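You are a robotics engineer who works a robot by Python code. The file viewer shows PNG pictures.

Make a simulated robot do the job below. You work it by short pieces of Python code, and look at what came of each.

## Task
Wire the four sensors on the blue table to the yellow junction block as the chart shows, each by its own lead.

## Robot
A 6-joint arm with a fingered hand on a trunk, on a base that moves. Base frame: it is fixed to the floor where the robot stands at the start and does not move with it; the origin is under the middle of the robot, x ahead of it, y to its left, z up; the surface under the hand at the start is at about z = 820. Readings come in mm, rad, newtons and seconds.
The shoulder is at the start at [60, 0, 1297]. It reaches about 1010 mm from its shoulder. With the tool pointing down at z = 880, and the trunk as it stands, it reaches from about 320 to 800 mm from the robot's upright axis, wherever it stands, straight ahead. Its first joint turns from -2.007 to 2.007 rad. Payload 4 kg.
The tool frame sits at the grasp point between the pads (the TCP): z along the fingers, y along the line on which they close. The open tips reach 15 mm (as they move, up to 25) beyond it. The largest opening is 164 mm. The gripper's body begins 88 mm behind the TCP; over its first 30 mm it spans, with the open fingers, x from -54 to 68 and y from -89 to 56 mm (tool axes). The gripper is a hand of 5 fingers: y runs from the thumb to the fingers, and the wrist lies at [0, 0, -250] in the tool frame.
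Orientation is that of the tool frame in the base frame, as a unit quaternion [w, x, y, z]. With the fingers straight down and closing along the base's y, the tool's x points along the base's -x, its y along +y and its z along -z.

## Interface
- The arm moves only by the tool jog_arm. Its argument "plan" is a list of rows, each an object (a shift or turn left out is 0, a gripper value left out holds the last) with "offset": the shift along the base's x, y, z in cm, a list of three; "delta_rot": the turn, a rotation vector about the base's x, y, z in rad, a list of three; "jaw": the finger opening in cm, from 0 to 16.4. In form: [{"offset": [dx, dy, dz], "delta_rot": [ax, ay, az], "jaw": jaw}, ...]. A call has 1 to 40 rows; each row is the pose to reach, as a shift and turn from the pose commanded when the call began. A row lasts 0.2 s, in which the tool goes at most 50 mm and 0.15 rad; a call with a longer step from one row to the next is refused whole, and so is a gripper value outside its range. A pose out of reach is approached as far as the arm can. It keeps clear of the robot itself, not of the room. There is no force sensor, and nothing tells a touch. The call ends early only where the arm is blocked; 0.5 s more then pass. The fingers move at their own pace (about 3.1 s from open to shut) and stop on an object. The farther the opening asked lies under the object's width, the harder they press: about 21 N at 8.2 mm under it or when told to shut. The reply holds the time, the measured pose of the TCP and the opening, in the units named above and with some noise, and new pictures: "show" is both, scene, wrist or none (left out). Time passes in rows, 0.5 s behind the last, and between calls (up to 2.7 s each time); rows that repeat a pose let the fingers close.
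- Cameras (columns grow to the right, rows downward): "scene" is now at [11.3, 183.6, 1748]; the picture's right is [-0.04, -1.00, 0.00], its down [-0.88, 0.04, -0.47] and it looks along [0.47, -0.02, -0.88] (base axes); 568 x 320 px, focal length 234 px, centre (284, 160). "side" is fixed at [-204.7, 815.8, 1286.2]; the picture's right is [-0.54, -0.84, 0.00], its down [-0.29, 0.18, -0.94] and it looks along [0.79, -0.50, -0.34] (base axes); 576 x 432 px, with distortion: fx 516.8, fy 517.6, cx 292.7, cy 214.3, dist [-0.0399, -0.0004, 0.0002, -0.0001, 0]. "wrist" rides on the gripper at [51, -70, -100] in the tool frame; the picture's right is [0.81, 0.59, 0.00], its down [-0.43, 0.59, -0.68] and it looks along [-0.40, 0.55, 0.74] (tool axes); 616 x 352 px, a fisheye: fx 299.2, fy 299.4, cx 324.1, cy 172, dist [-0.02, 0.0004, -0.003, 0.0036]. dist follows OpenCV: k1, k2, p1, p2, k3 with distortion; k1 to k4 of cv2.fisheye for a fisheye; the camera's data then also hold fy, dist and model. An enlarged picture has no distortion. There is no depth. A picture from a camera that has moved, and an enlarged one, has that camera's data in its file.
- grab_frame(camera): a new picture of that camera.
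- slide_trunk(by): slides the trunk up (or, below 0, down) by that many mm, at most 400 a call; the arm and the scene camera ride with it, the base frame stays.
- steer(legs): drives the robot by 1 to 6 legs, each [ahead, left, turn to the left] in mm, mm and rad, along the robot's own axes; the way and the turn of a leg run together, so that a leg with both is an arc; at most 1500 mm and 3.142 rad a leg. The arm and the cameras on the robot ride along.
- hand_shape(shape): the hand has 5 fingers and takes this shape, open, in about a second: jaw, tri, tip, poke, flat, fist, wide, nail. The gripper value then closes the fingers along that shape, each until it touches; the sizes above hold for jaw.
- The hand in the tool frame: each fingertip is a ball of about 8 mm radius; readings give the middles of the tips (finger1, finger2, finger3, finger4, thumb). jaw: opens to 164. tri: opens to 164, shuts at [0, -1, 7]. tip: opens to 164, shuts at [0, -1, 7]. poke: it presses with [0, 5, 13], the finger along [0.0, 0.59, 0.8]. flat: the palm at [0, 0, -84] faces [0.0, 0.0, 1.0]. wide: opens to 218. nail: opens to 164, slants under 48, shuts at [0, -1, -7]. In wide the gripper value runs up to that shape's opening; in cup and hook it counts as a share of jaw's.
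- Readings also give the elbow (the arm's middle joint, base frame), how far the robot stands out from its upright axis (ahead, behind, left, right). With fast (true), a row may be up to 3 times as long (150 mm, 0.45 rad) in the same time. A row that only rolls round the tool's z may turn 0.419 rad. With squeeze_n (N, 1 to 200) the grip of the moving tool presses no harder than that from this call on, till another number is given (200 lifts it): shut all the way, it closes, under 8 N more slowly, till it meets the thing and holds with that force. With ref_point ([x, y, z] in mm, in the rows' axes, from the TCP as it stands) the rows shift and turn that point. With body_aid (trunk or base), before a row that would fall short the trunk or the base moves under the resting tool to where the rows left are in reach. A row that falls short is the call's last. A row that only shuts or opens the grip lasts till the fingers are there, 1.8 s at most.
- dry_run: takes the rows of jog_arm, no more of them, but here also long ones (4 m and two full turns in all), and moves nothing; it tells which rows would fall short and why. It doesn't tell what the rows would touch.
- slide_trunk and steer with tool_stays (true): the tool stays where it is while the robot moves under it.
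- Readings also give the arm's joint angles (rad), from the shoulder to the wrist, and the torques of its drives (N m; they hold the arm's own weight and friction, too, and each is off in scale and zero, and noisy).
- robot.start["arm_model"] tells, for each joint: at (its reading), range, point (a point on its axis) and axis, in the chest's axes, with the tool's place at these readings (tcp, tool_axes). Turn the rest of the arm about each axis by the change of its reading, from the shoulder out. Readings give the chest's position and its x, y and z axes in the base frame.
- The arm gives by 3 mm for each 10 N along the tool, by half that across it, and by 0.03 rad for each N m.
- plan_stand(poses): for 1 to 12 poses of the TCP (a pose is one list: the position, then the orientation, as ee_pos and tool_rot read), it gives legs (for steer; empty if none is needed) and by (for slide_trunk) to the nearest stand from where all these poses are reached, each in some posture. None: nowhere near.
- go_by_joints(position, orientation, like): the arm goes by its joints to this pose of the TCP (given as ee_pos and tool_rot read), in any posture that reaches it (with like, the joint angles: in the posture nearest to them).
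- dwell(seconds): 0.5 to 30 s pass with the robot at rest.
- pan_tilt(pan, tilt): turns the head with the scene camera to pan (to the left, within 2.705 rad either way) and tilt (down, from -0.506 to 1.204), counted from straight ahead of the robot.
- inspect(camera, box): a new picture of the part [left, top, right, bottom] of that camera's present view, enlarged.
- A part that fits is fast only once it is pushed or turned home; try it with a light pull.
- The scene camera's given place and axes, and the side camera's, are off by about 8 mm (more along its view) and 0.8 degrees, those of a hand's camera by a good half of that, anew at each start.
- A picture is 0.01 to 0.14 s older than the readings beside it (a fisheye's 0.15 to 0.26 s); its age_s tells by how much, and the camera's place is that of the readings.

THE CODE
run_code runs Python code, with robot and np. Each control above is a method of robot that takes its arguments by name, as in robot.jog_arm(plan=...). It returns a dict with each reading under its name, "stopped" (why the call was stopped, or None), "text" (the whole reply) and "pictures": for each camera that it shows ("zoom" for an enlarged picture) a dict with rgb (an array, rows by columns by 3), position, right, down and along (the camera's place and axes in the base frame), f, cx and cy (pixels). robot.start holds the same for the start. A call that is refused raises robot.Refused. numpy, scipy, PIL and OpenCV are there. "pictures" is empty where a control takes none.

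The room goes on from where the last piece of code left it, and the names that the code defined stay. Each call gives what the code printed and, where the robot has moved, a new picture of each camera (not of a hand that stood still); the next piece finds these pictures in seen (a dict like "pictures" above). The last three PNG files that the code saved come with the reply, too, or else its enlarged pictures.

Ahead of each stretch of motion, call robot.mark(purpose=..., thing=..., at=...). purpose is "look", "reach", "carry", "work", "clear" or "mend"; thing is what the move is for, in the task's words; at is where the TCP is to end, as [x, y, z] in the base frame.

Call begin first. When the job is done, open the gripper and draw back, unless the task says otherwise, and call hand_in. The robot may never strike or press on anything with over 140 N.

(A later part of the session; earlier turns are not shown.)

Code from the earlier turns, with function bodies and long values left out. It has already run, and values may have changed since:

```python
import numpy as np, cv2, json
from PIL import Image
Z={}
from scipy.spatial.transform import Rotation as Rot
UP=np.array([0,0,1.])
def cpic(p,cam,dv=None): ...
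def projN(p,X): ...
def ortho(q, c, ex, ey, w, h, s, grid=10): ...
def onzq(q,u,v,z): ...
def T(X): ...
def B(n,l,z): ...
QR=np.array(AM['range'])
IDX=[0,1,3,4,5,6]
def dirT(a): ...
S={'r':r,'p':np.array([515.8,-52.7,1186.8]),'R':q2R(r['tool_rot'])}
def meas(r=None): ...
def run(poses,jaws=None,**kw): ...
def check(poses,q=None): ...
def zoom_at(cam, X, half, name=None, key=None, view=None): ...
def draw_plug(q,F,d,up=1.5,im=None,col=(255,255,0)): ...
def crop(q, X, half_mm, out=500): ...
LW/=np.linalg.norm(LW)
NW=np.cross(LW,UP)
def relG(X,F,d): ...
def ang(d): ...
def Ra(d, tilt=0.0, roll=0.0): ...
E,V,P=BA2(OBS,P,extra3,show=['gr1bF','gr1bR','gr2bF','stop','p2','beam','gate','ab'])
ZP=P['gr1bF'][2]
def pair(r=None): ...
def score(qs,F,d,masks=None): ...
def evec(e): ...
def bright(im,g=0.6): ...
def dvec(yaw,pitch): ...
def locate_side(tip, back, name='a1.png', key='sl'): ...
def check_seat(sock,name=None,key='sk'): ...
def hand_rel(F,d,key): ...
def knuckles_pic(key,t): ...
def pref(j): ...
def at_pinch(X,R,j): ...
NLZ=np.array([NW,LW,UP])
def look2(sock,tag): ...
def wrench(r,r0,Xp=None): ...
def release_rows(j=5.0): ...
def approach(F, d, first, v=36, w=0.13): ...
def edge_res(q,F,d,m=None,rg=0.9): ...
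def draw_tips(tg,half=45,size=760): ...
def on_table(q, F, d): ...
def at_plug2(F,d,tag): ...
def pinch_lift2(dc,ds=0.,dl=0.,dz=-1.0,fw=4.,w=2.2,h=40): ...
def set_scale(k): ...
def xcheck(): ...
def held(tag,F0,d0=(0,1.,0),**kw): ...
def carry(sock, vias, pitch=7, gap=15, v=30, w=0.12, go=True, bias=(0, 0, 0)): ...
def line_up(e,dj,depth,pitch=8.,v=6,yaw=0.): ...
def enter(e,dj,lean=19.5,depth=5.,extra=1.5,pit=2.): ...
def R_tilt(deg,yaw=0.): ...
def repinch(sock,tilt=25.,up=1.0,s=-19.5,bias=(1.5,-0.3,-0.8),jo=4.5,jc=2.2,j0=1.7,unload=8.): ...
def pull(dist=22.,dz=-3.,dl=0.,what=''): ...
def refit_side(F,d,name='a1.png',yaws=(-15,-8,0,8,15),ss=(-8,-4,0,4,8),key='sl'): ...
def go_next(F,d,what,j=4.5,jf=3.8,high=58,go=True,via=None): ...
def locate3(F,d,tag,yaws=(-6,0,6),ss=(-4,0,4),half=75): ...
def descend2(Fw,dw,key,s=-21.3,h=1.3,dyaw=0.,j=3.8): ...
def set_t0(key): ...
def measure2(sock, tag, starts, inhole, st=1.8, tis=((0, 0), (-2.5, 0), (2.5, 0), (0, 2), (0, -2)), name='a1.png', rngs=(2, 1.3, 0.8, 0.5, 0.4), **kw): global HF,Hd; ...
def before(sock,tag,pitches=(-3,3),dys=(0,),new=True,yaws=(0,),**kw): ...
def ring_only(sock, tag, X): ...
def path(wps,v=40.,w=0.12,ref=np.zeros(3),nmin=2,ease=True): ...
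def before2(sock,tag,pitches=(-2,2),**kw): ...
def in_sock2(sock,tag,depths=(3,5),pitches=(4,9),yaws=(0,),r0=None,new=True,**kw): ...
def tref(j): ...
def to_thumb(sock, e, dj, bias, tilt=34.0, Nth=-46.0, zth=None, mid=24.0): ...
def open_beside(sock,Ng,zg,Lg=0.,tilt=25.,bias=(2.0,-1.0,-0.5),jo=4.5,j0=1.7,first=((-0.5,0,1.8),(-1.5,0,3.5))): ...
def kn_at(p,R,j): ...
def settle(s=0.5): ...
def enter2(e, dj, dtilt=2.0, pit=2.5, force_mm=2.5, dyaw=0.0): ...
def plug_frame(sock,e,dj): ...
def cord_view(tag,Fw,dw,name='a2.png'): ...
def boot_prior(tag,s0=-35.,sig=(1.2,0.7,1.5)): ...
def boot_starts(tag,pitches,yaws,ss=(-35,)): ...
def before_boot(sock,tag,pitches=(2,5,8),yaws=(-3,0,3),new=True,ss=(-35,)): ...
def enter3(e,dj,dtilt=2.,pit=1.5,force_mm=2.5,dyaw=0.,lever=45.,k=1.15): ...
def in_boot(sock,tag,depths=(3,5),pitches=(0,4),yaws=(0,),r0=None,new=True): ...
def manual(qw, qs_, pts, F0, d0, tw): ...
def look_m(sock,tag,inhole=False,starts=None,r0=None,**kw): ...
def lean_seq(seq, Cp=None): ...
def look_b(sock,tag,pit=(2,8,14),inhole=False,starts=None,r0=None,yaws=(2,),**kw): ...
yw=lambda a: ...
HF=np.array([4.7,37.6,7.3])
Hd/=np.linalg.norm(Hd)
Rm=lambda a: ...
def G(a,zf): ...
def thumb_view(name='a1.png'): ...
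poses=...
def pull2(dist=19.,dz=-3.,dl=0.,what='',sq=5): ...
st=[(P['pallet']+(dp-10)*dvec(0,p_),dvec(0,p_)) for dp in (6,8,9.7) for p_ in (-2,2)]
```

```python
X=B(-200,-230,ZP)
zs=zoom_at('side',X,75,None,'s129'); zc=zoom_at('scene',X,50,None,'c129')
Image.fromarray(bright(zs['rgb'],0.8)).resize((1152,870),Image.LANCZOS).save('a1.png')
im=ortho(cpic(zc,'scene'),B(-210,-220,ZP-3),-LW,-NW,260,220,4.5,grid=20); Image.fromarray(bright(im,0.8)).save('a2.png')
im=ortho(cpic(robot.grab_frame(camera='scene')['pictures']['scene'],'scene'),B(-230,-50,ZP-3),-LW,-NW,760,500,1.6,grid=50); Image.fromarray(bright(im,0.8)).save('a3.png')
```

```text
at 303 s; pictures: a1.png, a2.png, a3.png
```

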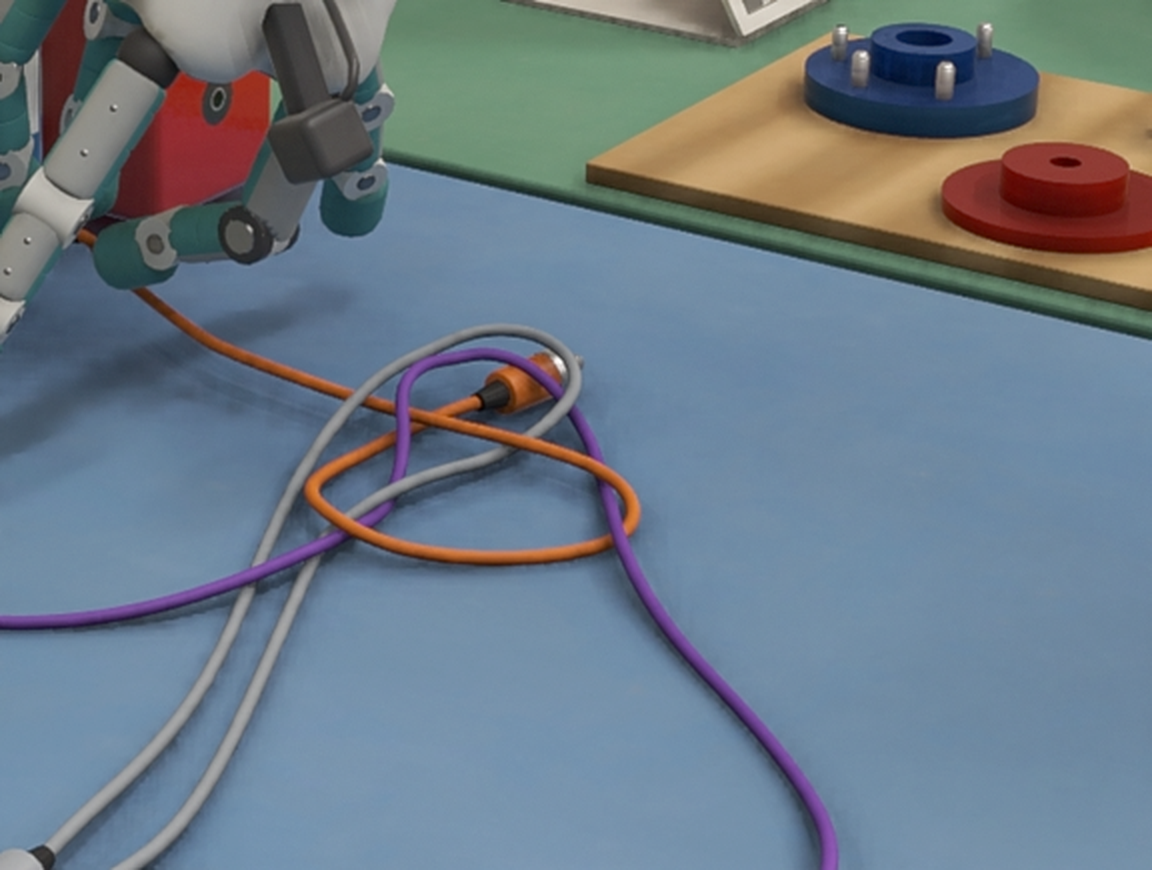

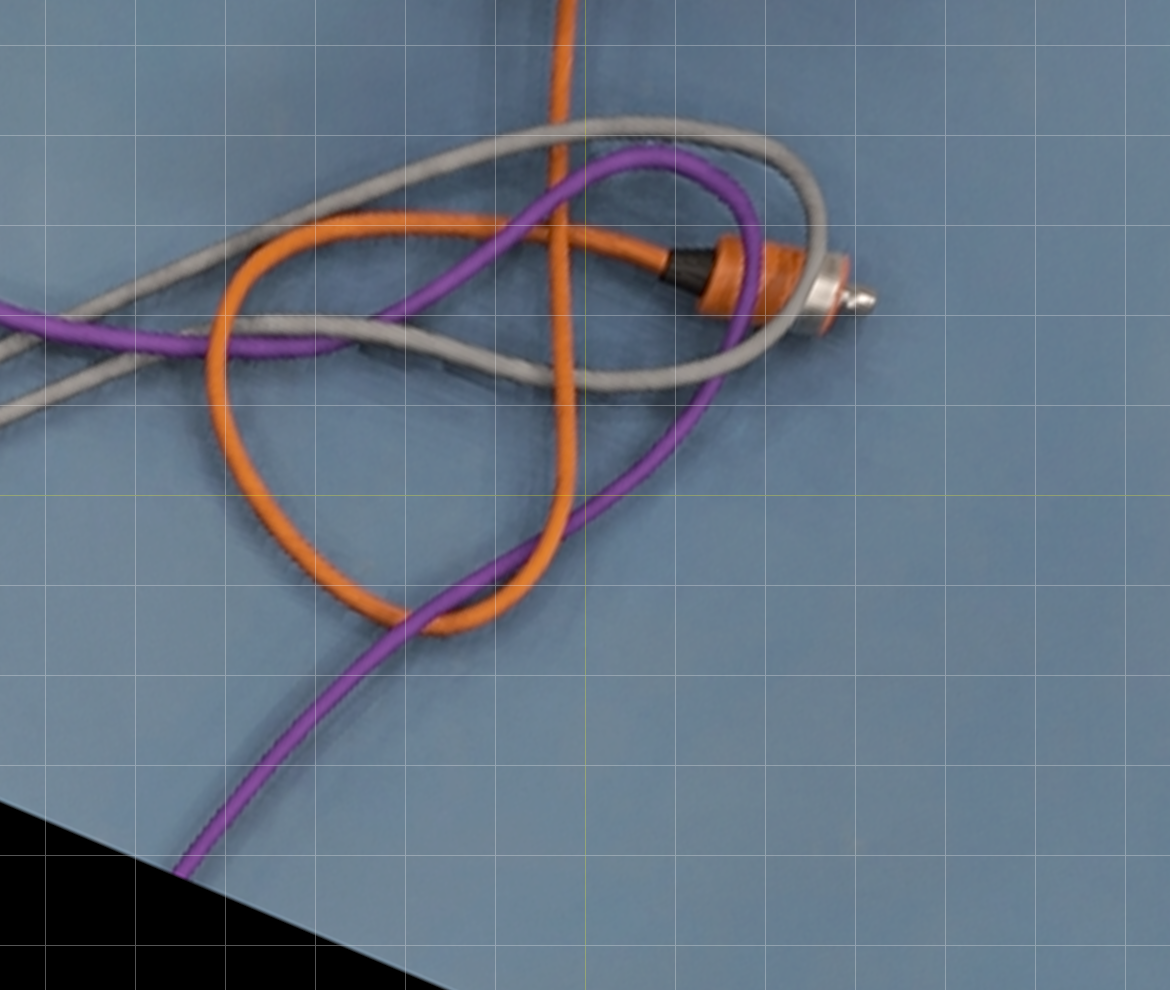

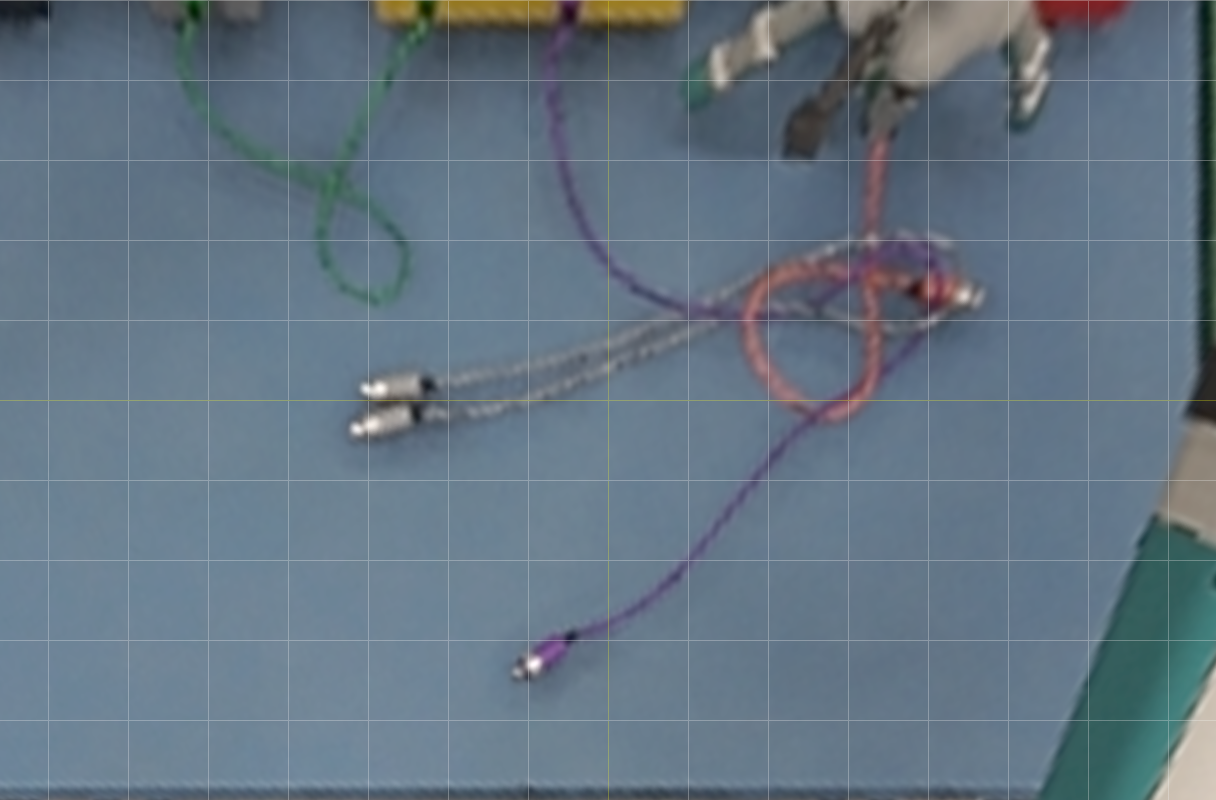

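```python
Fa,da=locate_side((*projN(cpic(robot.start['pictures']['side'],'side'),B(-168,-284,ZP)),),(*projN(cpic(robot.start['pictures']['side'],'side'),B(-161,-238,ZP)),),name=None)
X=Fa-40*da
zs=zoom_at('side',X,48,None,'s129'); zc=zoom_at('scene',X,28,None,'c129')
qs_=cpic(zs,'side'); qc=cpic(zc,'scene')
ims=[]
for q in (qs_,qc):
    c=crop(q,X,70,760); c['rgb']=bright(c['rgb'],0.8); ims.append(draw_plug(c,Fa,da,1))
Image.fromarray(np.hstack(ims)).save('a1.png')
rt=np.cross(da,UP)
ims=[ortho(q,X+(z_-7)*UP,da,rt,130,90,5.5,grid=10) for z_ in (4,14) for q in (qs_,qc)]
Image.fromarray(bright(np.vstack([np.hstack(ims[:2]),np.hstack(ims[2:])]),0.8)).save('a2.png')
```

```text
score 67 [-168.71 -273.52  827.46] [-99.58   0.  ]
at 303 s; pictures: a1.png, a2.png
```

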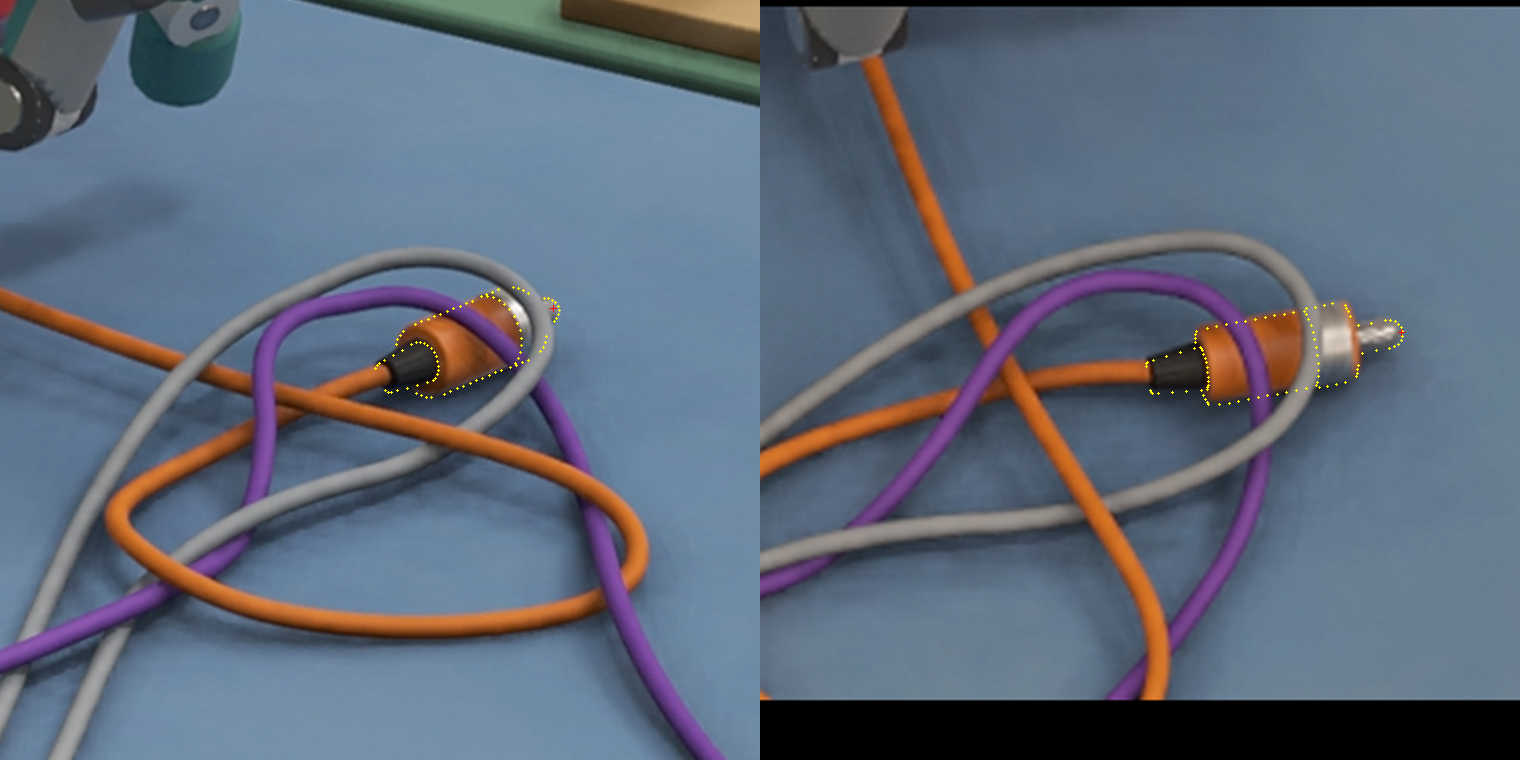

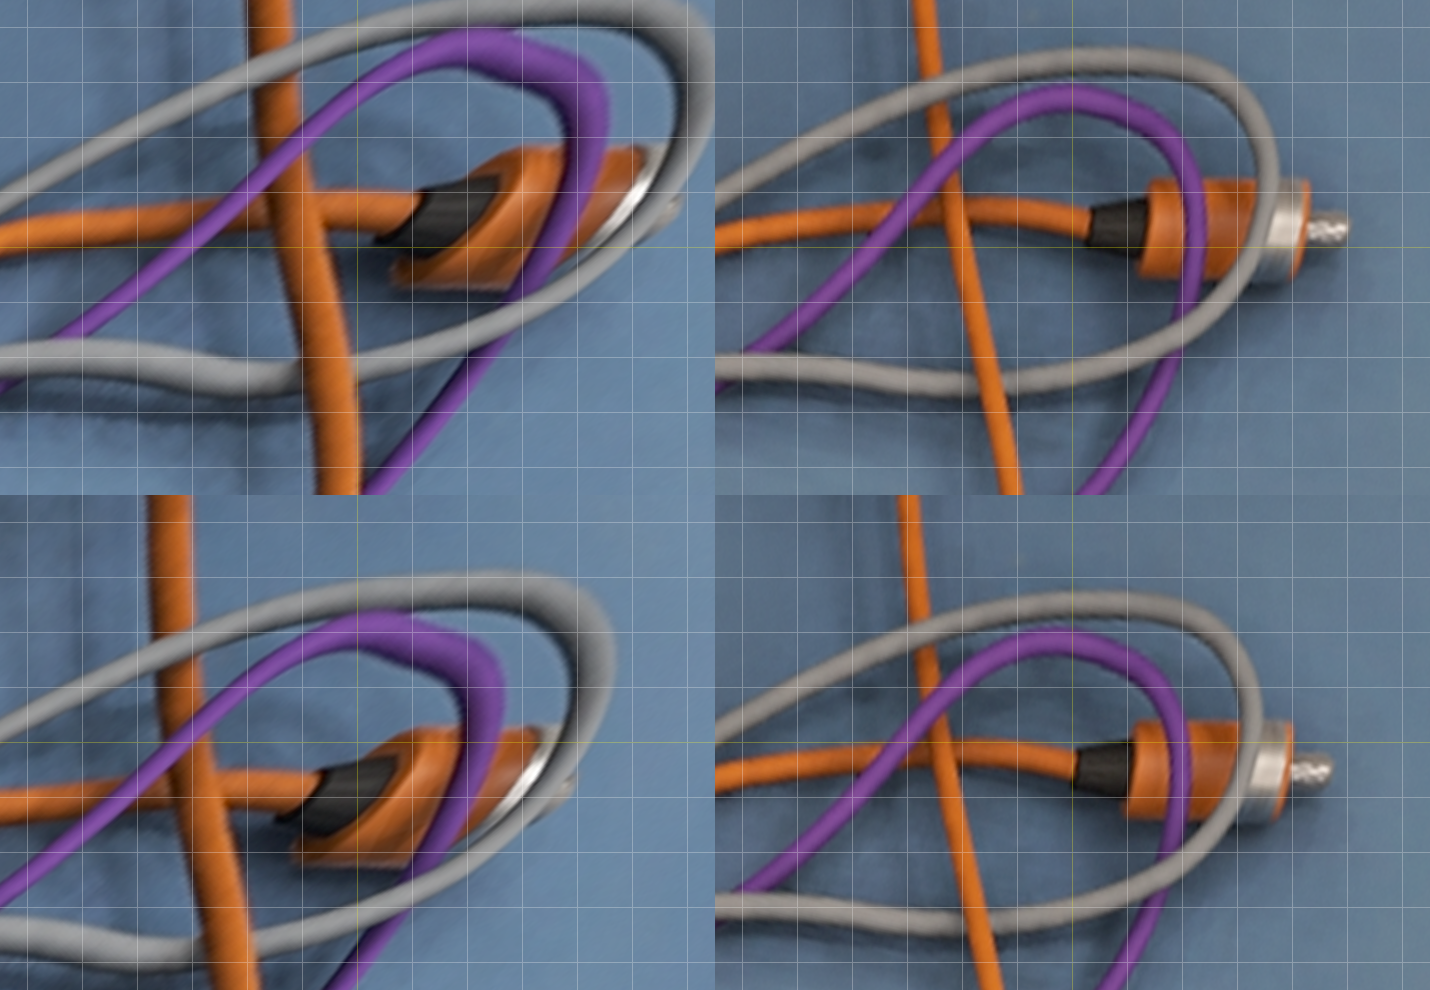

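```python
ps=cpic(robot.start['pictures']['side'],'side')
for nm,uv in (('easel front-left foot',(376,194)),('easel front-right foot',(430,166)),('easel base back-left',(326,182)),('board near-left',(356,213)),('table right front',(502,250))): print(nm,T(onzq(ps,*uv,820.4)).round(0))
def Rf(yaw,tilt): return Ra(dirT(yaw),np.radians(tilt))
ya=ang(da)[0]
p0=S['p'].copy(); R0=S['R'].copy()
ref=pref(4.0); X0=p0+R0@ref
Xn=Fa-1.0*da+1.6*UP-evec((1.3,-0.5,-0.3))
R1=Rf(ya,-36)
rv=Rot.from_matrix(R1@R0.T).as_rotvec(); print(np.degrees(np.linalg.norm(rv)))
keep=(S['p'].copy(),S['R'].copy())
wps=[(X0-6*NW+16*UP,R0),(X0-40*NW+50*UP-5*LW,Rf(-12,18)),(B(-130,-255,905),Rf(-62,-12)),(Xn+8*da+42*UP,Rf(ya+4,-32)),(Xn+6*da+16*UP,R1)]
poses=path(wps,v=36,w=0.13,ref=ref); Q=check(poses)
for p,R in poses:
    f1=p+R@np.array([112,-36.5,-11.]); f4=p+R@np.array([-112,-36.5,-11.])
    print(T(p+R@ref).round(0),'thumb',T(p+R@tref(4.0)).round(0),'f1',T(f1).round(0),'f4',T(f4).round(0),'wrist',T(p-250*R[:,2]).round(0))
```

```text
easel front-left foot [ -48. -624.  820.]
easel front-right foot [  -49. -1037.   820.]
easel base back-left [ 141. -642.  820.]
board near-left [ -84. -442.  820.]
table right front [-472. -423.  820.]
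110.90879345267054
22 rows; q min [-0.3   0.62  0.    1.28 -0.07  0.34 -0.1 ] max [0.07 0.84 0.   1.62 0.67 1.24 0.96] step [0.04 0.04 0.   0.04 0.09 0.14 0.13]
[ -28. -202.  891.] thumb [ -72. -199.  866.] f1 [-82. -87. 880.] f4 [ -94. -310.  875.] wrist [-172. -198. 1105.]
[ -36. -203.  904.] thumb [ -81. -199.  880.] f1 [-89. -86. 894.] f4 [-105. -310.  890.] wrist [-176. -197. 1121.]
[ -49. -204.  918.] thumb [ -95. -198.  898.] f1 [-96. -85. 912.] f4 [-124. -307.  910.] wrist [-172. -190. 1144.]
[ -61. -207.  927.] thumb [-108. -197.  910.] f1 [-100.  -85.  925.] f4 [-144. -304.  925.] wrist [-163. -186. 1163.]
[ -70. -211.  927.] thumb [-118. -197.  913.] f1 [-100.  -86.  929.] f4 [-160. -302.  928.] wrist [-156. -188. 1169.]
[ -79. -215.  926.] thumb [-126. -198.  916.] f1 [-97. -89. 933.] f4 [-176. -299.  930.] wrist [-149. -193. 1173.]
[ -88. -221.  924.] thumb [-133. -199.  917.] f1 [-93. -94. 936.] f4 [-192. -295.  931.] wrist [-141. -200. 1175.]
[ -96. -227.  921.] thumb [-138. -200.  918.] f1 [ -87. -101.  938.] f4 [-207. -289.  932.] wrist [-133. -210. 1176.]
[-103. -233.  918.] thumb [-143. -201.  918.] f1 [ -79. -110.  939.] f4 [-220. -283.  933.] wrist [-126. -223. 1175.]
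[-111. -240.  915.] thumb [-146. -204.  918.] f1 [ -71. -121.  939.] f4 [-232. -277.  933.] wrist [-121. -238. 1173.]
[-118. -246.  911.] thumb [-149. -206.  917.] f1 [ -64. -133.  938.] f4 [-242. -270.  934.] wrist [-117. -255. 1169.]
[-126. -252.  907.] thumb [-152. -209.  916.] f1 [ -59. -147.  936.] f4 [-250. -263.  934.] wrist [-115. -273. 1164.]
[-134. -257.  903.] thumb [-155. -213.  915.] f1 [ -55. -161.  934.] f4 [-258. -257.  935.] wrist [-116. -291. 1158.]
[-143. -263.  900.] thumb [-159. -217.  914.] f1 [ -54. -177.  933.] f4 [-265. -252.  935.] wrist [-124. -311. 1152.]
[-152. -269.  896.] thumb [-163. -222.  913.] f1 [ -54. -194.  932.] f4 [-272. -247.  933.] wrist [-135. -332. 1145.]
[-159. -274.  891.] thumb [-166. -227.  911.] f1 [ -55. -211.  931.] f4 [-277. -242.  931.] wrist [-148. -351. 1137.]
[-166. -277.  886.] thumb [-168. -231.  908.] f1 [ -56. -226.  928.] f4 [-280. -237.  928.] wrist [-161. -369. 1127.]
[-169. -279.  880.] thumb [-168. -235.  904.] f1 [ -56. -239.  924.] f4 [-280. -233.  924.] wrist [-172. -383. 1116.]
[-171. -280.  873.] thumb [-167. -237.  899.] f1 [ -56. -249.  919.] f4 [-279. -229.  919.] wrist [-181. -394. 1104.]
[-171. -279.  861.] thumb [-166. -237.  889.] f1 [ -55. -255.  909.] f4 [-277. -226.  909.] wrist [-188. -403. 1087.]
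[-171. -278.  847.] thumb [-164. -237.  876.] f1 [ -54. -259.  896.] f4 [-275. -223.  896.] wrist [-192. -408. 1068.]
[-171. -278.  845.] thumb [-164. -237.  875.] f1 [ -54. -260.  894.] f4 [-275. -223.  894.] wrist [-193. -409. 1066.]
at 303 s; pictures: none, as the robot has not moved
```

```python
R1=Rf(ya,-40); Xn=Fa-2.5*da+1.6*UP-evec((1.3,-0.5,-0.3))
p0=S['p'].copy(); R0=S['R'].copy(); rel=[(p0,R0),(p0-1*NW+1.5*UP,R0)]
keep=(S['p'].copy(),S['R'].copy()); S['p'],S['R']=rel[-1]; X0=S['p']+S['R']@ref
wps=[(X0-6*NW+14*UP,R0),(X0-40*NW+46*UP-5*LW,Rf(-12,18)),(B(-130,-255,900),Rf(-62,-14)),(Xn+6*da+40*UP,Rf(ya+4,-36)),(Xn+3*da+17*UP,R1)]
poses=rel+path(wps,v=38,w=0.14,ref=ref); S['p'],S['R']=keep; check(poses)
robot.mark(purpose='reach',thing='other plug of the orange lead',at=poses[-1][0].tolist())
r=run(poses,[4.0]+[None]*(len(poses)-1),squeeze_n=5); settle()
Fw,dw=locate3(Fa,da,'130',yaws=(-4,0,4),ss=(-3,0,3)); hand_rel(Fw,dw,'w130')
check_seat('pallet','a2.png');
```

```text
23 rows; q min [-0.3   0.63  0.    1.25 -0.07  0.32 -0.11] max [0.09 0.86 0.   1.62 0.73 1.27 0.92] step [0.04 0.04 0.   0.05 0.09 0.14 0.14]
t 308.2 stopped None tcp(T) [-167.89 -260.59  865.  ] err [ 0.05  0.18 -1.09] rot err mrad [ 0.94  3.64 -1.25] w 38.9
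  q [0.09 0.86 0.   1.45 0.73 1.19 0.88] tq [  1.57 -20.97   0.15  -8.51   0.61   0.45  -0.22] chest z 1097.7
  tips f2,f3,th [[15.6, 21.8, 6.0], [-17.2, 22.2, 6.9], [0.8, -28.1, 6.8]]
t 308.7 stopped None tcp(T) [-167.93 -260.68  864.9 ] err [ 0.01  0.08 -1.19] rot err mrad [ 0.94  3.64 -1.25] w 38.9
  q [0.09 0.86 0.   1.45 0.73 1.19 0.88] tq [  1.83 -21.71   0.15  -8.14   0.58   0.47  -0.08] chest z 1097.7
  tips f2,f3,th [[15.6, 21.8, 6.0], [-17.2, 22.2, 6.9], [0.8, -28.1, 6.8]]
score 42 free dz 3.2
wrist [-169.5  -270.27  827.47] [-100.2    0. ] rel guess [-3.07  1.32  0.  ] picture-command [0.84 0.99 1.  ] picture-reading [0.83 0.9  2.2 ]
tips rel plug (s,right,up) [[1.8, -16.2, 20.9], [2.0, 16.6, 20.1], [-36.6, -1.0, 52.6]] in hand [-0.57 33.79 23.34] [-0.01  0.76 -0.65]
pallet score 69 depth 8.37 yaw,pitch [-0.16  0.66]
at 309 s; pictures: scene, wrist, side, a1.png, a2.png
```

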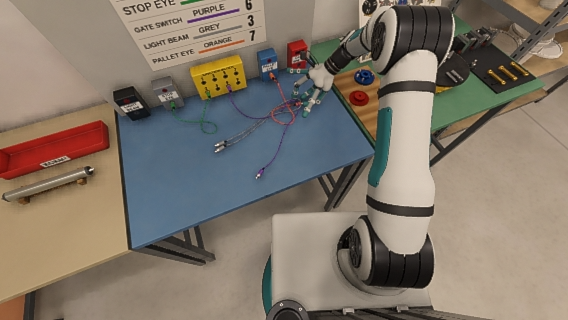

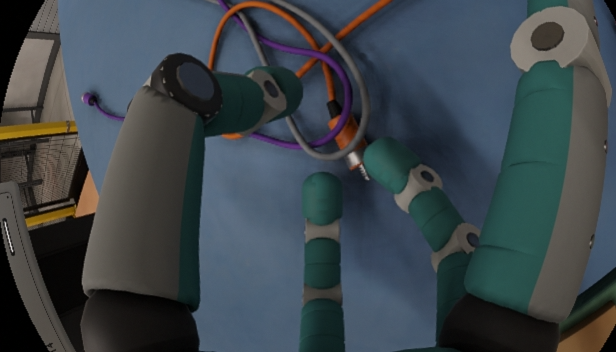

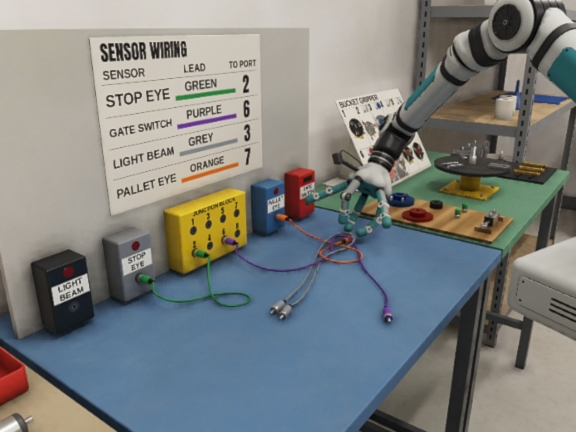

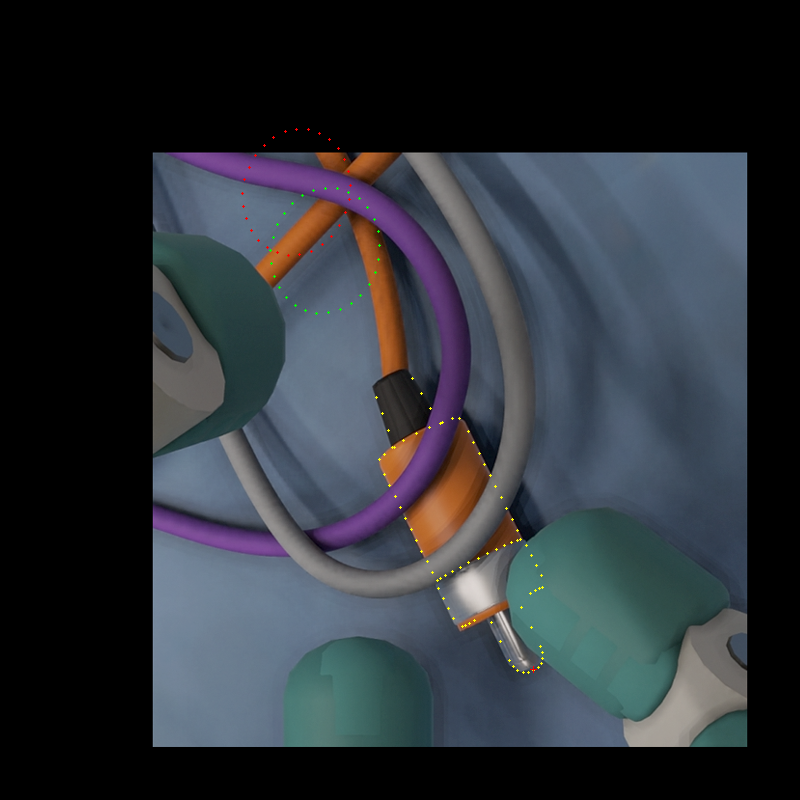

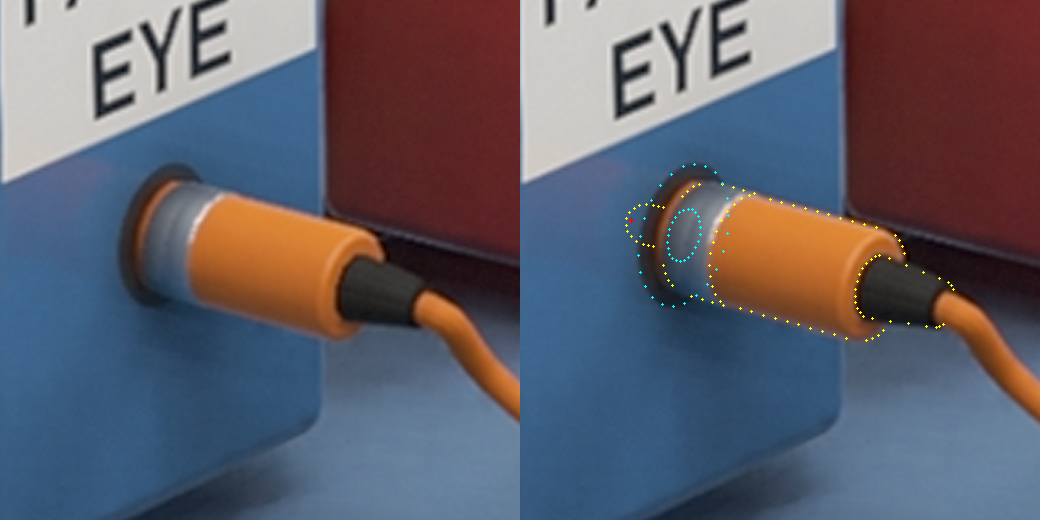

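```python
q=cpic(Z['sk'],'side')
print('seat scores',[(dp,round(max(score([q],P['pallet']+(dp-10)*dvec(y_,p_)+evec((0,l_,z_)),dvec(y_,p_)) for y_ in (-2,0,2) for p_ in (-2,0,2) for l_ in (-0.3,0,0.3) for z_ in (-0.3,0,0.3)))) for dp in (8,8.5,9,9.5,10,10.5)])
p,R=meas(); Xr=p+R@pref(4.0); print('pair by reading rel side',relG(Xr+evec((1.2,-0.3,-0.3)),Fa,da))
X0=S['p']+S['R']@pref(4.0); mv=-3.8*da+(829.0-Xr[2])*UP
poses=[at_pinch(X0+a*mv,S['R'],4.0) for a in (0.15,0.5,0.8,0.96,1)]
pl=poses[-1][0]; poses+=[(pl,S['R']),(pl-0.7*UP+0.8*da,S['R']),(pl-1.8*UP+2*da,S['R']),(pl-2.4*UP+3*da,S['R'])]
r=run(poses,[None]*5+[2.2]+[None]*3,squeeze_n=4); settle()
Fw,dw=at_plug2(Fw,dw,'131')
```

```text
seat scores [(8, 70), (8.5, 68), (9, 68), (9.5, 66), (10, 61), (10.5, 49)]
pair by reading rel side [ 0.2   0.21 17.38]
t 311.6 stopped None tcp(T) [-167.9  -259.19  848.6 ] err [-0.09  0.78  1.06] rot err mrad [ 0.94  3.64 -1.25] w 22.5
  q [0.09 0.89 0.   1.44 0.74 1.17 0.86] tq [  1.56 -20.67   0.09  -7.73   0.32   0.26  -0.17] chest z 1097.8
  tips f2,f3,th [[12.2, 13.3, 5.4], [-12.3, 13.9, 5.6], [0.0, -18.4, 7.2]]
t 312.1 stopped None tcp(T) [-167.93 -259.29  848.8 ] err [-0.12  0.69  1.26] rot err mrad [3.44 4.4  3.29] w 22.0
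  q [0.09 0.89 0.   1.44 0.74 1.17 0.86] tq [  1.79 -21.01  -0.33  -7.91   0.24   0.17  -0.06] chest z 1097.8
  tips f2,f3,th [[12.0, 15.7, 6.3], [-12.1, 15.9, 6.3], [0.0, -18.4, 7.2]]
score 31 free dz 1.5
tips rel plug (s,right,up) [[-3.5, -14.0, 6.5], [-2.0, 10.1, 6.4], [-29.4, -0.5, 27.8]] in hand [-2.14 21.95  9.54] [-0.06  0.76 -0.64]
reading: tips rel side estimate [[-3.3, -11.7, 6.3], [-2.9, 12.4, 6.3], [-29.8, 0.6, 27.7]]
at 312 s; pictures: scene, wrist, side, a1.png
```

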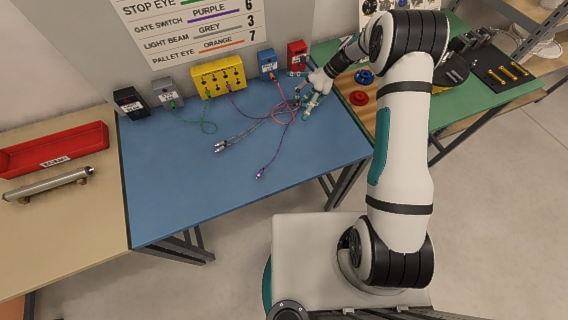

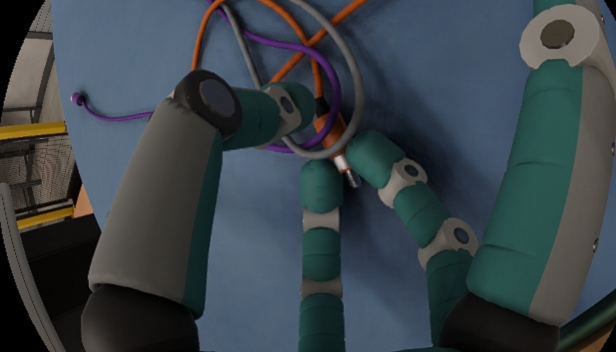

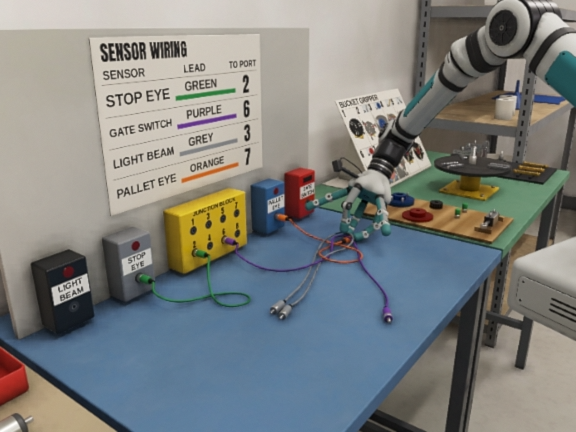

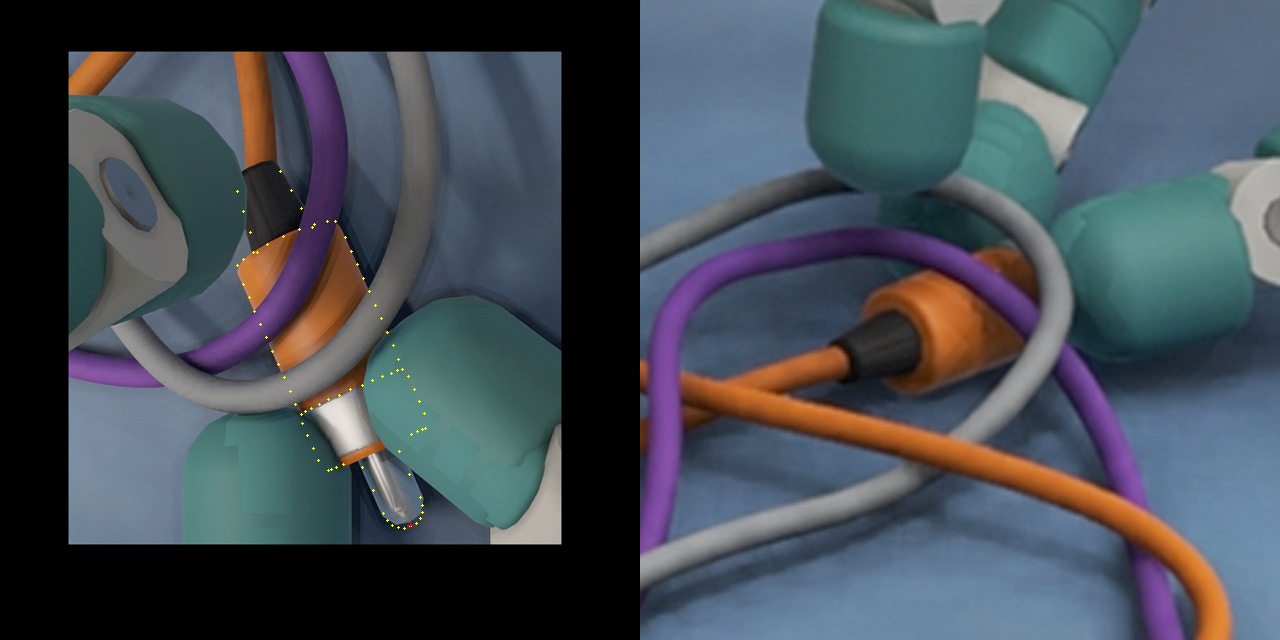

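```python
ref=pref(2.2); X0=S['p']+S['R']@ref; z0=X0[2]-3.3
def Gp(n,l): X=B(n,l,z0)+(X0-B(*T(X0))); return X
n0,l0,_=T(X0)
wps=[(X0+2*da-2.8*UP,Rf(ya,-40)),(Gp(n0-4,l0-30),Rf(-96,-40)),(Gp(n0+2,l0-62),Rf(-84,-36)),(Gp(n0+20,l0-92),Rf(-68,-27))]
poses=path(wps,v=14,w=0.1,ref=ref); check(poses)
print([round((p+R@ref)[2],1) for p,R in poses])
robot.mark(purpose='carry',thing='orange plug out from under the other leads',at=poses[-1][0].tolist())
r=run(poses); settle()
X=meas()[0]+meas()[1]@pair()-40*dirT(-75)
zs=zoom_at('side',X,60,None,'s132'); zc=zoom_at('scene',X,36,None,'c132')
Image.fromarray(bright(np.hstack([crop(cpic(zs,'side'),X,100,760)['rgb'],crop(cpic(zc,'scene'),X,100,760)['rgb']]),0.8)).save('a1.png')
```

```text
BAD [0.11 1.08 0.   1.04 0.44 1.43 0.73] 3.935962615620768e-14
BAD [0.1  1.1  0.   0.98 0.39 1.45 0.7 ] 3.4111043206252753e-13
BAD [0.09 1.11 0.   0.95 0.35 1.46 0.67] 5.206791215167928e-13
BAD [0.08 1.12 0.   0.93 0.32 1.46 0.66] 2.587211404244272e-13
BAD [0.08 1.12 0.   0.93 0.32 1.46 0.65] 4.420414720225673e-13
11 rows; q min [0.08 0.9  0.   0.93 0.32 1.16 0.65] max [0.13 1.12 0.   1.43 0.74 1.46 0.86] step [0.02 0.04 0.   0.1  0.08 0.06 0.03]
[np.float64(829.6), np.float64(829.3), np.float64(829.2), np.float64(829.2), np.float64(829.2), np.float64(829.2), np.float64(829.2), np.float64(829.2), np.float64(829.2), np.float64(829.2), np.float64(829.2)]
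t 314.0 stopped None tcp(T) [-163.27 -334.46  843.3 ] err [-10.28  14.98   1.09] rot err mrad [  81.01   54.15 -174.81] w 22.5
  q [0.11 1.06 0.   1.07 0.44 1.4  0.72] tq [  1.73 -24.45   0.04  -8.62   0.38   0.38   0.01] chest z 1097.7
  tips f2,f3,th [[11.4, 15.1, 5.2], [-11.2, 14.9, 5.9], [0.0, -18.4, 7.2]]
t 314.5 stopped None tcp(T) [-163.14 -334.4   843.3 ] err [-10.15  15.04   1.09] rot err mrad [  81.73   52.34 -175.26] w 22.5
  q [0.11 1.06 0.   1.08 0.44 1.4  0.72] tq [  1.6  -24.18  -0.37  -8.6    0.48   0.4   -0.06] chest z 1097.7
  tips f2,f3,th [[11.4, 15.1, 5.2], [-11.2, 14.9, 5.9], [0.0, -18.4, 7.2]]
at 314 s; pictures: scene, wrist, side, a1.png
```

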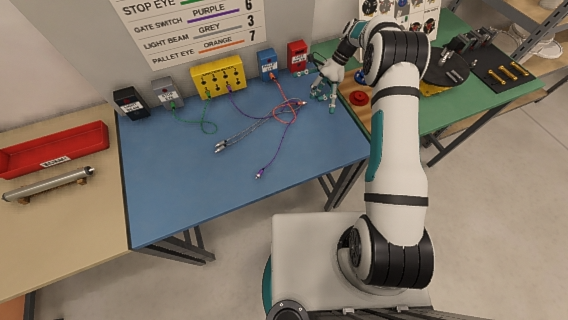

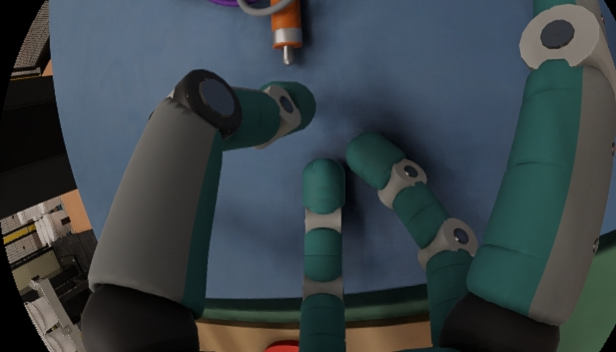

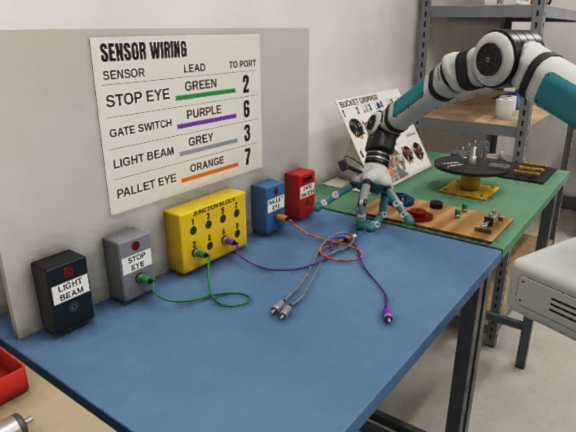

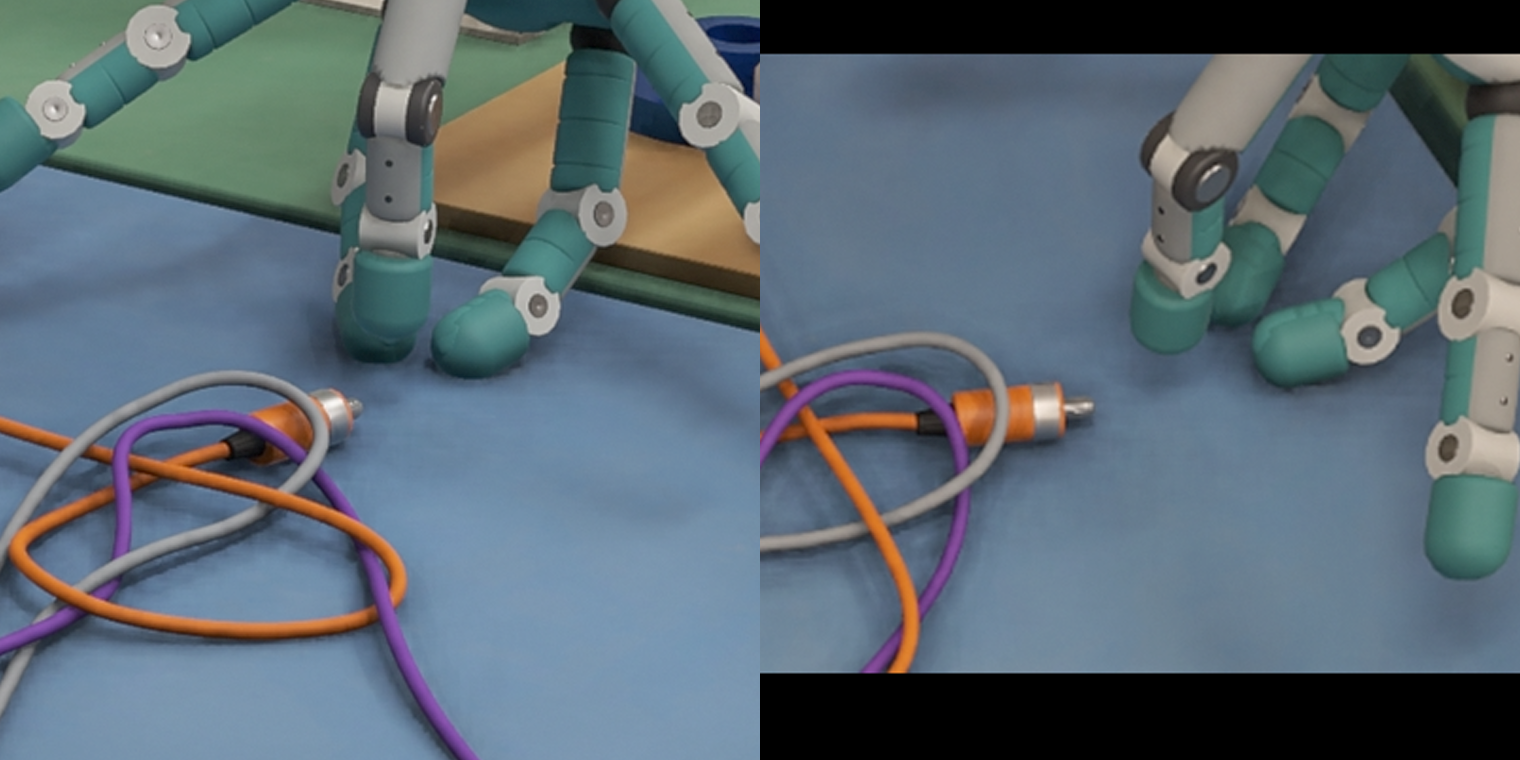

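```python
print(r['text'][:1500])
for i,(p,R) in enumerate(poses): print(i,T(p).round(1),(1000*Rot.from_matrix(meas()[1]@R.T).as_rotvec()).round(0))
print(T(meas()[0]))
dr=robot.dry_run(plan=[{'offset':[0,0,0.1]}]); print(dr['text'][:600])
```

```text
time_s: 314.0
ee_pos: [677.2, 38.0, 843.3]
tool_rot: [-0.27, 0.921, 0.272, -0.076]
width: 22.5
shape: tri
fingertips: [[113.4, -36.9, -10.7], [11.4, 15.1, 5.2], [-11.2, 14.9, 5.9], [-112.4, -35.8, -11.2], [0.0, -18.4, 7.2]]
joint angles: [0.11, 1.058, 0.0, 1.075, 0.442, 1.401, 0.723]
joint torques: [1.73, -24.45, 0.04, -8.62, 0.38, 0.38, 0.01]
elbow: [382.4, -33.4, 1238.0]
out of reach, approached as far as the arm can: row 8 (row 8: joint 5 at its end (1 is at the shoulder); short by 10.0 mm and 0.087 rad)
joints allow a turn about the tool's z of: [2.269, -3.665]
trunk travel left (down, up): [-625.0, 365.0]
robot x, y, heading: [2.8, -0.7, -0.0]
stands out: [806.0, 308.0, 308.0, 308.0]
chest position: [1.9, -0.0, 1097.7]
chest axes: [[1.0, 0.0, -0.0022], [0.0, 1.0, -0.0007], [0.0022, 0.0007, 1.0]]
head pan, tilt: [-0.044, 1.079]
0 [-168.5 -264.3  844.6] [-118.  -57.  373.]
1 [-170.1 -273.3  844.4] [-118.  -58.  358.]
2 [-171.9 -285.9  844.2] [-117.  -60.  325.]
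3 [-172.1 -298.9  844.2] [-107.  -59.  269.]
4 [-170.1 -312.6  843.9] [-74. -48. 171.]
5 [-166.9 -323.9  843.6] [-38. -33.  78.]
6 [-163.2 -333.3  843.3] [ -4. -12.  -4.]
7 [-159.4 -340.8  842.9] [ 30.  12. -77.]
8 [-155.8 -346.2  842.5] [  60.   35. -135.]
9 [-153.5 -348.8  842.3] [  77.   49. -167.]
10 [-153.  -349.4  842.2] [  82.   52. -175.]
[-163.14 -334.4   843.3 ]
every row is in reach
fingertips at the last pose, as now bent (base frame): [[756.0, 122.0, 874.0], [689.0, 38.0, 831.0], [671.0, 26.0, 830.0], [567.0, -1.0, 871.0], [664.0, 56.0, 848.0]]
at 314 s; pictures: scene, wrist, side
```

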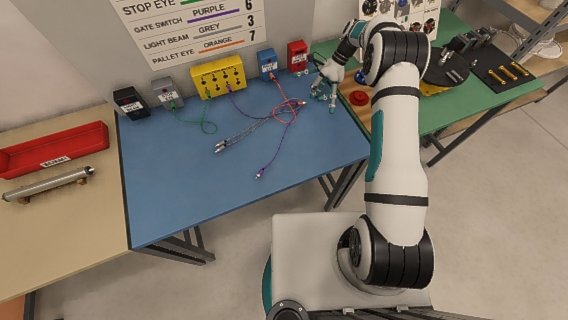

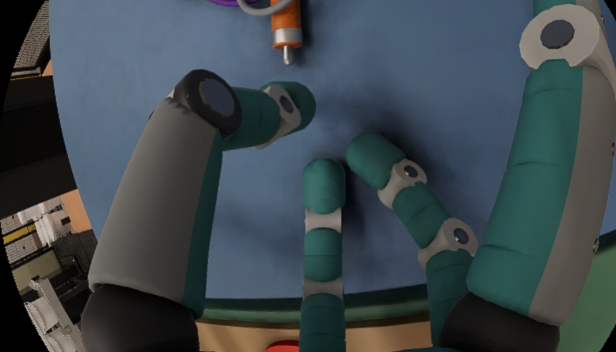

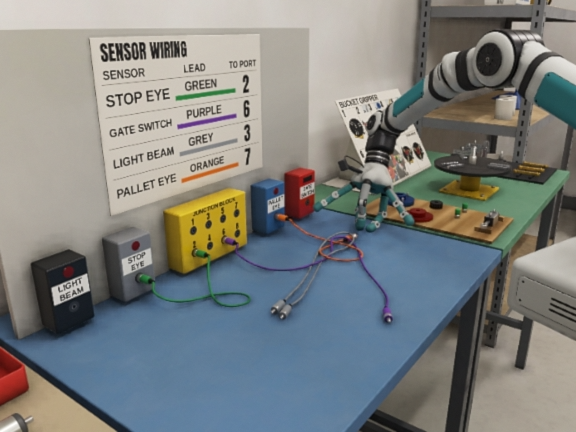

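```python
S['p'],S['R']=meas(); S['p']=S['p'].copy()
print('dry-run tips vs measured',np.array([[689,38,831],[671,26,830],[664,56,848.]])-np.array([0,0,1.])-np.array([S['p']+S['R']@np.array(S['r']['fingertips'][i]) for i in (1,2,4)]))
_check0=check
def check(poses,q=None):
    Q=_check0(poses,q); assert np.all((Q>=QR[:,0]+0.01)[:,IDX]&(Q<=QR[:,1]-0.015)[:,IDX]),'joint limit'; return Q
Fa,da=refit_side(Fa+7*da,da,name='a2.png',yaws=(-6,0,6),ss=(-3,0,3)); ya=ang(da)[0]
ref=pref(4.4); R1=Rf(ya,-38); X0=S['p']+S['R']@ref; Xn=Fa-6.0*da+2.3*UP-evec((1.3,-0.5,-0.3))
wps=[(Xn+34*da+7*UP,Rf(ya+6,-36)),(Xn+12*da+3*UP,R1),(Xn,R1)]
poses=path(wps,v=16,w=0.12,ref=ref); check(poses); print([round((p+R@ref)[2],1) for p,R in poses])
robot.mark(purpose='mend',thing='orange plug that slipped from the pinch',at=poses[-1][0].tolist())
```

```text
dry-run tips vs measured [[-3.35  2.03 -0.9 ]
 [-2.06  1.8  -1.22]
 [-2.78  1.62 -0.12]]
score 66 [-170.28 -282.88  827.47] [-105.53    0.  ]
8 rows; q min [0.08 0.84 0.   1.14 0.48 1.07 0.76] max [0.12 1.02 0.   1.51 0.76 1.36 0.93] step [0.02 0.06 0.   0.11 0.07 0.07 0.05]
[np.float64(828.5), np.float64(832.9), np.float64(836.0), np.float64(837.1), np.float64(834.9), np.float64(832.1), np.float64(830.4), np.float64(830.1)]
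at 314 s; pictures: a2.png
```

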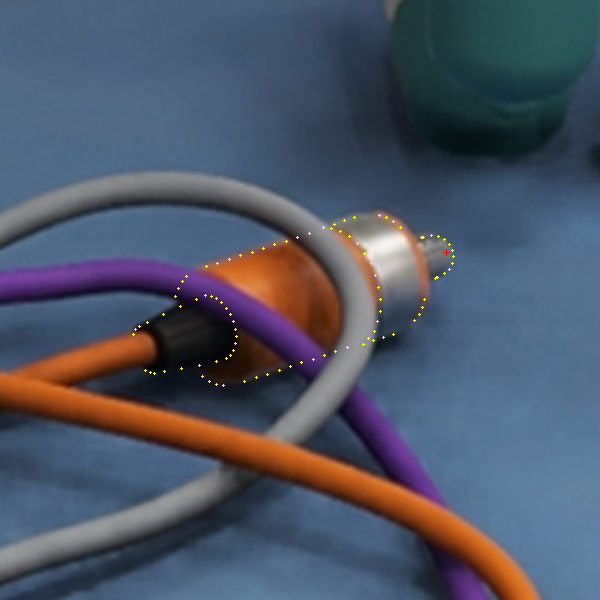

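```python
import re,ast
def resync():
    tips=[]
    for k in range(8):
        o=np.array([1,1,1.])*(k-3.5)/8+[0,0,2]; dr=robot.dry_run(plan=[{'offset':(o/10).tolist()}])
        m=re.search(r'base frame\): (\[\[.*\]\])',dr['text']); tips.append(np.array(ast.literal_eval(m.group(1)))-o)
    W=np.mean(tips,0); A=np.array(S['r']['fingertips']); ca,cw=A.mean(0),W.mean(0)
    R,_=Rot.align_vectors(W-cw,A-ca); R=R.as_matrix(); p=cw-R@ca
    print('cmd-meas',NLZ@(p-meas()[0]),(1000*Rot.from_matrix(R@meas()[1].T).as_rotvec()).round(1),'resid',np.abs(W-(p+A@R.T)).max().round(2)); return p,R
pc,Rc=resync()
```

```text
cmd-meas [-1.97  2.41 -0.82] [ 9.4  6.3 -1.7] resid 0.62
at 314 s; pictures: scene, wrist, side
```

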